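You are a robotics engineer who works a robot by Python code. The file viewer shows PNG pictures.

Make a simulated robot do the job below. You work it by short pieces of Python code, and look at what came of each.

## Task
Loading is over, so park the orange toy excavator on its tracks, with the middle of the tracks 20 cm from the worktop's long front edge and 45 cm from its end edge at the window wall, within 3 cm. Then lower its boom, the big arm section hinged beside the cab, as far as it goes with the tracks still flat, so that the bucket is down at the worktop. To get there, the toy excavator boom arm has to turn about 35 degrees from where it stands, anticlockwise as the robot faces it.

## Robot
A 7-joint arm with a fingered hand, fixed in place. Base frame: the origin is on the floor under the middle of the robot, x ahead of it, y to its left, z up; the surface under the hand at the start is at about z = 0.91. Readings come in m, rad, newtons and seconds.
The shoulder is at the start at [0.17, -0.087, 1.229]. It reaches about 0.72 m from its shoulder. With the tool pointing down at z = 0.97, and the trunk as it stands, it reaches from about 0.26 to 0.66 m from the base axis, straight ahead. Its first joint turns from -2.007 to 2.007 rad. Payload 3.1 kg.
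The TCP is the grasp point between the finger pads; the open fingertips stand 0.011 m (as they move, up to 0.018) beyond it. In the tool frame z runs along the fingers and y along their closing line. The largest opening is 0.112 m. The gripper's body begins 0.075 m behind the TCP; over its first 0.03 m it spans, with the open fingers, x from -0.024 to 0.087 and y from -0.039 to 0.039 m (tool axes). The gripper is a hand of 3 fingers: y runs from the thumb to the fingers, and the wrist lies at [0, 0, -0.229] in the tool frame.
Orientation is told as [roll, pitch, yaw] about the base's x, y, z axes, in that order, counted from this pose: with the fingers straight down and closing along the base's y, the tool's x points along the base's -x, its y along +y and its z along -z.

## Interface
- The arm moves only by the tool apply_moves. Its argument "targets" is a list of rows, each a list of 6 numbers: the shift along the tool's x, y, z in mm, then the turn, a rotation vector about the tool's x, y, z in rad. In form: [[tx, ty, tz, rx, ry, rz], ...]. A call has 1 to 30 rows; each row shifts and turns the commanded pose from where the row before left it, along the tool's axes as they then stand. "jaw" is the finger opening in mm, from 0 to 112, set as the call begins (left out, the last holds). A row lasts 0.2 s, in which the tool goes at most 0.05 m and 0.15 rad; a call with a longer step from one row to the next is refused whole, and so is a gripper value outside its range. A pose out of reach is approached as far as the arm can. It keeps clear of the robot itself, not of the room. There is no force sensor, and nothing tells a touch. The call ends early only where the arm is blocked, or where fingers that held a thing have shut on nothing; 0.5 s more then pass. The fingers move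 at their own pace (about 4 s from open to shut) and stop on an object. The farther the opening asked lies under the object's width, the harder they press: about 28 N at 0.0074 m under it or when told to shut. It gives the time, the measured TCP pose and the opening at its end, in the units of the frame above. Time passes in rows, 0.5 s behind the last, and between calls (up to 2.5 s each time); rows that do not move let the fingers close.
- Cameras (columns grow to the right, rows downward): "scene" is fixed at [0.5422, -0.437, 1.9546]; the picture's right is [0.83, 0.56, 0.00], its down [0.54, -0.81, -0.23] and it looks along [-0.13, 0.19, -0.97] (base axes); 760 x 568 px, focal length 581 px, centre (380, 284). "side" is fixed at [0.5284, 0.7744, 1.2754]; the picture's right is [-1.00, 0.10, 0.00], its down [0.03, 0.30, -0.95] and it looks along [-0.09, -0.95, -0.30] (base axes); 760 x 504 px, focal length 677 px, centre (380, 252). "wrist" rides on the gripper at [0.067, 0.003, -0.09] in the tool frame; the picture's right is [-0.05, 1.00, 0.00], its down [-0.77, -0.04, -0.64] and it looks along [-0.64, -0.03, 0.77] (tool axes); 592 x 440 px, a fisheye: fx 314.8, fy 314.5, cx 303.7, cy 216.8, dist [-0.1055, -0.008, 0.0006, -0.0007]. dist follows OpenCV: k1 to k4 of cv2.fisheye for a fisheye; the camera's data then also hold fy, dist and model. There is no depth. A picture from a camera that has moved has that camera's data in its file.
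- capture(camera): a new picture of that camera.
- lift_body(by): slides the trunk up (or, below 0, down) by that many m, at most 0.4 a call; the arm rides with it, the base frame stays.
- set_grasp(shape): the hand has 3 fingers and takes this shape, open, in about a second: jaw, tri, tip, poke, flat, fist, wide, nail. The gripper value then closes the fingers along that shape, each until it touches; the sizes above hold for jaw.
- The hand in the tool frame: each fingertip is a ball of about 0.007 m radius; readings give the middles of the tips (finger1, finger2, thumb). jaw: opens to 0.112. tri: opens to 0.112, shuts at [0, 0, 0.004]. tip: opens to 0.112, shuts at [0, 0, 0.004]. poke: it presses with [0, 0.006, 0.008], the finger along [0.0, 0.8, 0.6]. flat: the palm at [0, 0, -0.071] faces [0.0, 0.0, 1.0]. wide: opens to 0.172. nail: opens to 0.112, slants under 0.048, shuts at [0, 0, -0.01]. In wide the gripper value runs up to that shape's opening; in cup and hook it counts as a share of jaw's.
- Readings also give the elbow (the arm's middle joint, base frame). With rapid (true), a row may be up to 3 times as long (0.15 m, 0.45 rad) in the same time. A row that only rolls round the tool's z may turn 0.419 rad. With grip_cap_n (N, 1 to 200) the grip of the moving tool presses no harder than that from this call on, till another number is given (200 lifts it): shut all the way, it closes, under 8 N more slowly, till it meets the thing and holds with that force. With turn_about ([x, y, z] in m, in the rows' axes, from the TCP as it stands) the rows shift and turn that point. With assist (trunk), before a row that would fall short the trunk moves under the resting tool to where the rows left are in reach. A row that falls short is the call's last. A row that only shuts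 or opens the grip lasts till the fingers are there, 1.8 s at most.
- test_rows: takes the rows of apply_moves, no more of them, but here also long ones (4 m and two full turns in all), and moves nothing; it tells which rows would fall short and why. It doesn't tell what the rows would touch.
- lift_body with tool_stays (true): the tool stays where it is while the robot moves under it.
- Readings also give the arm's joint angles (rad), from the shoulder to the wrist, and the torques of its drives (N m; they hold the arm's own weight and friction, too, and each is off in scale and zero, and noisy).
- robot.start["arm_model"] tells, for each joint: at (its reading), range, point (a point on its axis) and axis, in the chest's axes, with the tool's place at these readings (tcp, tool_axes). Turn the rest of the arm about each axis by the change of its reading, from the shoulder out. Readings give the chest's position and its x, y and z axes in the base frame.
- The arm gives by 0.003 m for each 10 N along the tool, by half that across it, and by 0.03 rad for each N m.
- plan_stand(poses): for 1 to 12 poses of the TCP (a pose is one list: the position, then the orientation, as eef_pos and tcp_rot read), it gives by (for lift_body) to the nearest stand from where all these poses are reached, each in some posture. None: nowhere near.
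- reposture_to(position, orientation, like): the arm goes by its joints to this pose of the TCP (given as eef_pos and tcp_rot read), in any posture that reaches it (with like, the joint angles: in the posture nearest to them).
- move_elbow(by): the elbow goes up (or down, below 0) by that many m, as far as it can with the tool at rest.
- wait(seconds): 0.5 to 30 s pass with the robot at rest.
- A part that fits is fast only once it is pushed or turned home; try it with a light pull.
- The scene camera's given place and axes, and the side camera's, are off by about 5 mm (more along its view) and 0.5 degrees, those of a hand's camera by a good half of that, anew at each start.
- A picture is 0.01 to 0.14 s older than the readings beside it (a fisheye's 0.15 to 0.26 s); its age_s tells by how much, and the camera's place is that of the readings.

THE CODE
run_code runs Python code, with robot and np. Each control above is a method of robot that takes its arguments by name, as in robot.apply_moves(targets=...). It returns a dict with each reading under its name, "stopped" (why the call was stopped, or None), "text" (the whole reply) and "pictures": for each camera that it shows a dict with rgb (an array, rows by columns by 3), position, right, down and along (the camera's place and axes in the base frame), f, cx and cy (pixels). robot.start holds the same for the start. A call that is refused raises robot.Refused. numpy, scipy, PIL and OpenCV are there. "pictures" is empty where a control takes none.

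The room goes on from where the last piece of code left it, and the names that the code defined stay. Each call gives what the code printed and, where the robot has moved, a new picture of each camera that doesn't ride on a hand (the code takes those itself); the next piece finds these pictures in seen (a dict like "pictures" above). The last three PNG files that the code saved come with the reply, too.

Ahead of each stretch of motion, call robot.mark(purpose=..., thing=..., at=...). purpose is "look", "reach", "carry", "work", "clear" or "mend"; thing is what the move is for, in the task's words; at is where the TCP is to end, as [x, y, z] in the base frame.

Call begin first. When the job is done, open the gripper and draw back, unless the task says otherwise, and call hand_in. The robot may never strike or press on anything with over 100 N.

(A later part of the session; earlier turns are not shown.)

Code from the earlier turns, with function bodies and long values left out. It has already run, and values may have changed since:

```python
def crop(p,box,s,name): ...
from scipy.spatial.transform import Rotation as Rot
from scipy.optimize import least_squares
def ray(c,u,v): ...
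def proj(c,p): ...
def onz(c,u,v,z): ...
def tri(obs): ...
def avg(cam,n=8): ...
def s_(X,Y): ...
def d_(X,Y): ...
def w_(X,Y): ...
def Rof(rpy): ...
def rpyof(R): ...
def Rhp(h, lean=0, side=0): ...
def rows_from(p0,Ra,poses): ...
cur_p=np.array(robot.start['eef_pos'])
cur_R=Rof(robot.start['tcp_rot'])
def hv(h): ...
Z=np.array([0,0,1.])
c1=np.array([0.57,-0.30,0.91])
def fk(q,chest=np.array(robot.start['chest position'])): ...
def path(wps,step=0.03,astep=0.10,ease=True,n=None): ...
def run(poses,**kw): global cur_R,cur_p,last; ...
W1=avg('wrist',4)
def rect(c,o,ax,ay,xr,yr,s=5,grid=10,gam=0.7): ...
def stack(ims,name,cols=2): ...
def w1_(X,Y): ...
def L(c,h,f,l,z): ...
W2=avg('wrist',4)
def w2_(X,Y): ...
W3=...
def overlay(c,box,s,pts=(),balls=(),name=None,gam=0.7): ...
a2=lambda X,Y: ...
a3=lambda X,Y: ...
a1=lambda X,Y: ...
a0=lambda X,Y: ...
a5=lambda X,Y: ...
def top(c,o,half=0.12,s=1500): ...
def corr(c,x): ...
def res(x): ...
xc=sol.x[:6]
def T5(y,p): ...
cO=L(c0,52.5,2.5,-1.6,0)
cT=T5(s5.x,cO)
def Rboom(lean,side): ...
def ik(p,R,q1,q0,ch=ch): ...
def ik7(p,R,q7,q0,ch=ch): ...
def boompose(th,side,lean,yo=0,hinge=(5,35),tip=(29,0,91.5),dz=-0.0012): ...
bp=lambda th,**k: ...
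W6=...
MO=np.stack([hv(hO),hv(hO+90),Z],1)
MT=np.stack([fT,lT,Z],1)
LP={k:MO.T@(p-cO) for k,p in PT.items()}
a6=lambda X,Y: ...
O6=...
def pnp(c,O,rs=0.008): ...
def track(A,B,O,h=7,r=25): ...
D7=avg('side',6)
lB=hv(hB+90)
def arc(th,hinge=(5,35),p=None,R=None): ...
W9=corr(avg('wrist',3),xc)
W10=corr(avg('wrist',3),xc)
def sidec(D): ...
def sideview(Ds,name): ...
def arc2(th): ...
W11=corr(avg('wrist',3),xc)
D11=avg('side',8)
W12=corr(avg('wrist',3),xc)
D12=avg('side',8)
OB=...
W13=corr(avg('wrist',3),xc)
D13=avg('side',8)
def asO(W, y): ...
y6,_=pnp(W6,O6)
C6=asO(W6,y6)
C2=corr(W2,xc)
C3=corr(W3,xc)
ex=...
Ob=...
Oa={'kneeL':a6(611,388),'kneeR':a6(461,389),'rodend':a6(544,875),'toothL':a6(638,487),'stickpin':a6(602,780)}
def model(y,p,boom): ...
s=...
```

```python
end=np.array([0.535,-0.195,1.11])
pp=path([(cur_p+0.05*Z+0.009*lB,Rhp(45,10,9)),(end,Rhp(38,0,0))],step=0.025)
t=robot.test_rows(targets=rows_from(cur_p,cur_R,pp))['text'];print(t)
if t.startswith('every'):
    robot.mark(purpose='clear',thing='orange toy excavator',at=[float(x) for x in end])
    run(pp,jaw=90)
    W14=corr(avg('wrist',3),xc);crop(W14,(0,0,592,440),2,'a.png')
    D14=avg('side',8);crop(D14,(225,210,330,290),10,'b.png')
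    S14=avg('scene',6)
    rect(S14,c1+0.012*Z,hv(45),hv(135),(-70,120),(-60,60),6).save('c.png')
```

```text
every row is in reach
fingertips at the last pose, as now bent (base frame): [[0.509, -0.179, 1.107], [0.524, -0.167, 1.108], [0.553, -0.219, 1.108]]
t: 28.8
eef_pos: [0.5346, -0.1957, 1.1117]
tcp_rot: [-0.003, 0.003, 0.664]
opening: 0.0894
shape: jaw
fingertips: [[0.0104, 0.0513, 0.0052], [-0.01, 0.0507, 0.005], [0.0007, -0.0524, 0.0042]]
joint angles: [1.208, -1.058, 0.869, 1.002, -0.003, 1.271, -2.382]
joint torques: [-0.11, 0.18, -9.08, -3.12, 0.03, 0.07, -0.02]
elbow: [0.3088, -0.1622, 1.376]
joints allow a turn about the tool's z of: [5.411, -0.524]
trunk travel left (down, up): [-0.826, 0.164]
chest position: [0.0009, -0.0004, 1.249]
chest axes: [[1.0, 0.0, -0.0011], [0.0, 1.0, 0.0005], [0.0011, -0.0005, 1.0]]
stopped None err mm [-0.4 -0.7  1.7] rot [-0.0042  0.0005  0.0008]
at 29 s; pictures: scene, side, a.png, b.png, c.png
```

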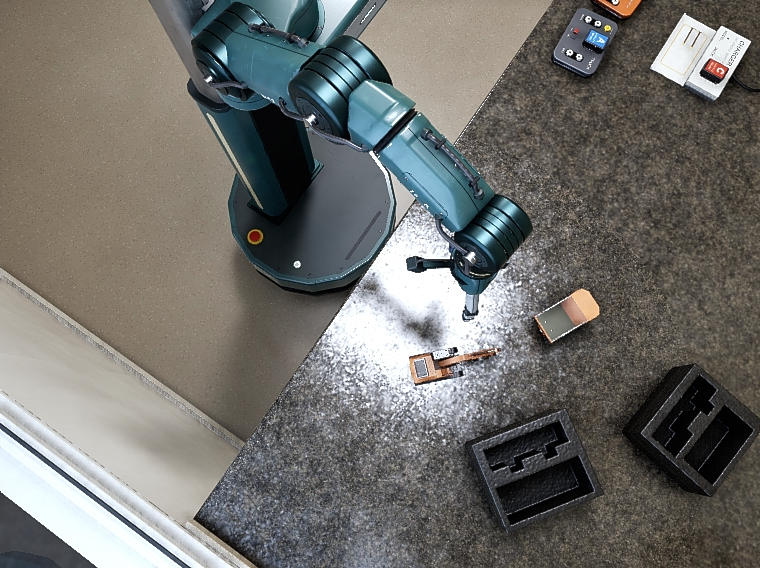

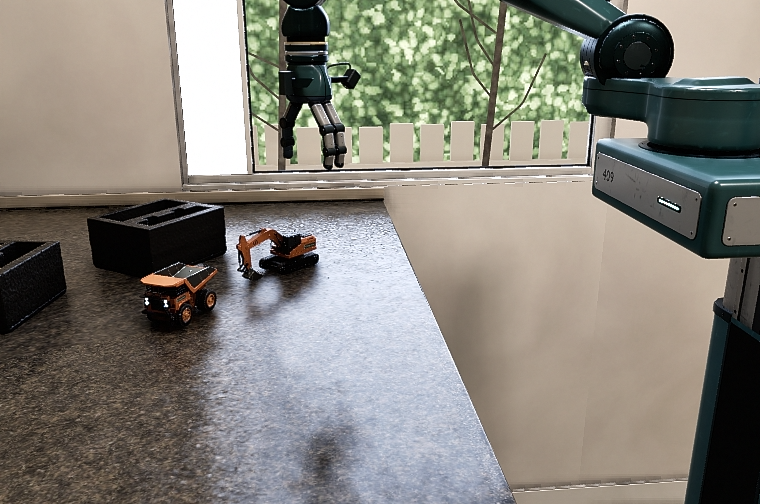

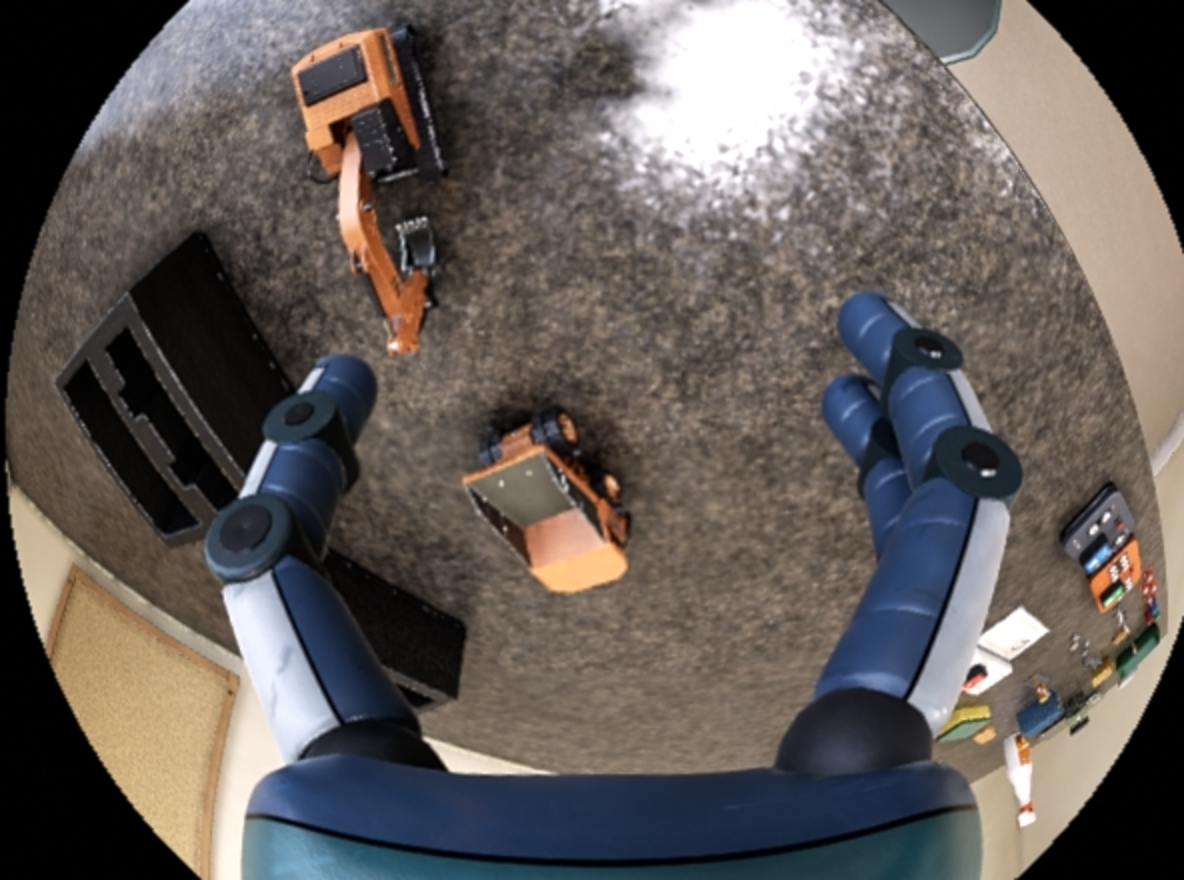

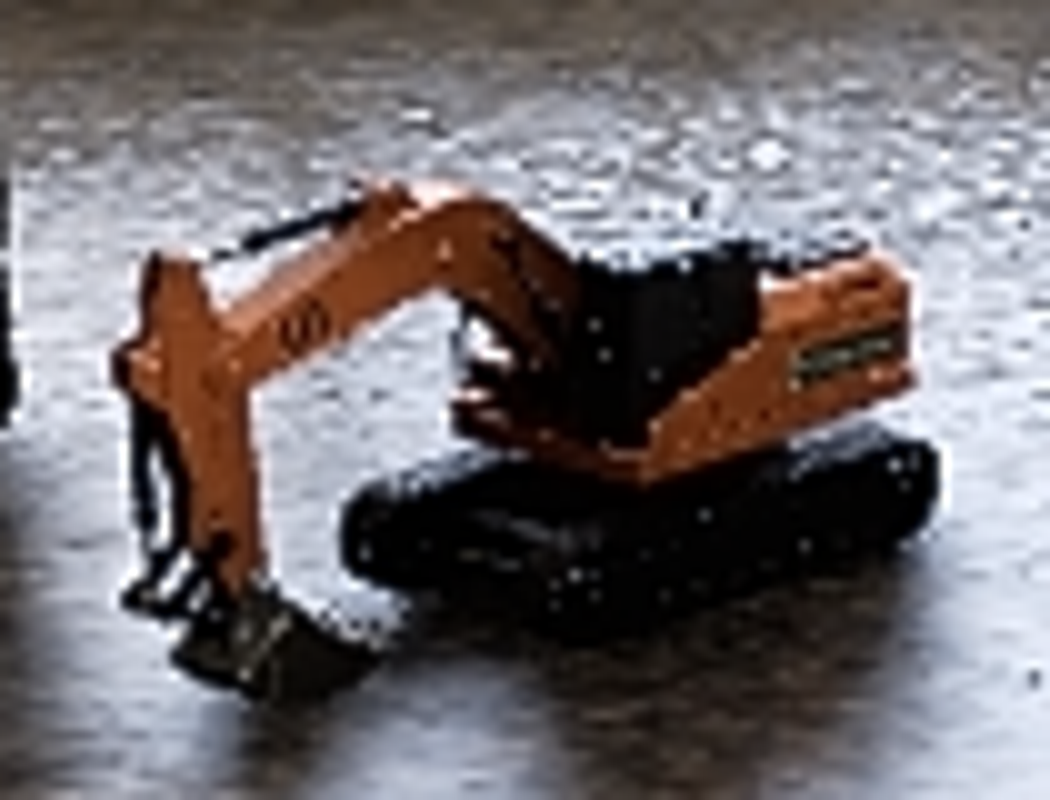

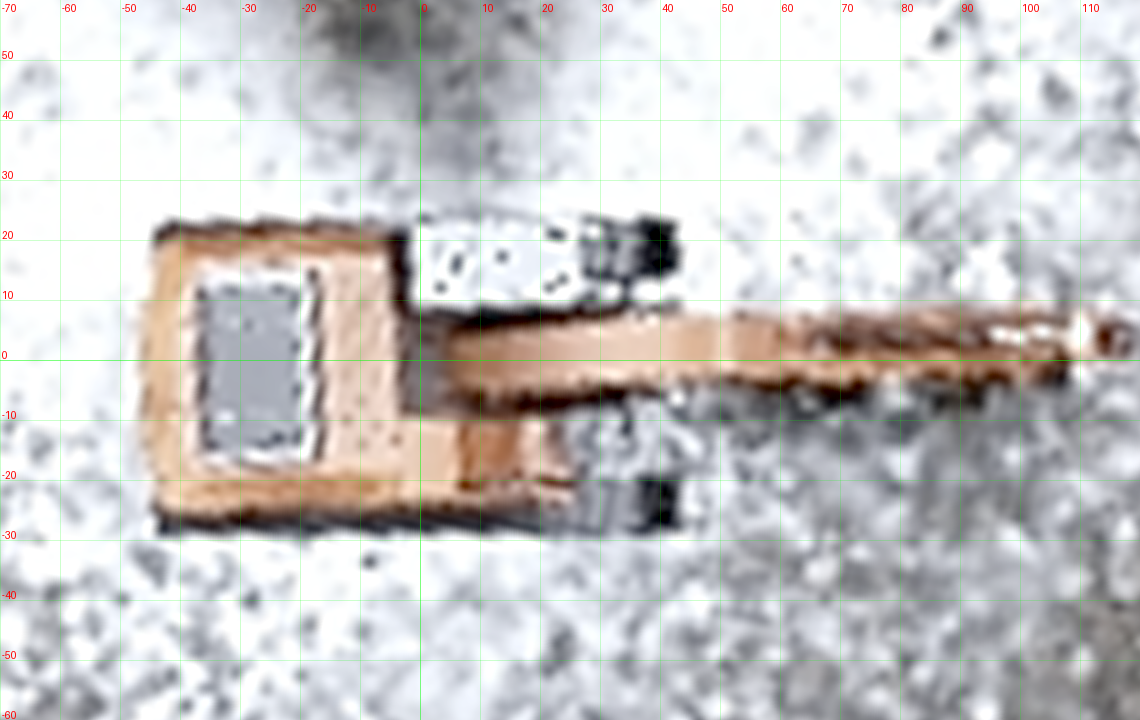

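Request:
hand_in()

```text
Handed in.
```

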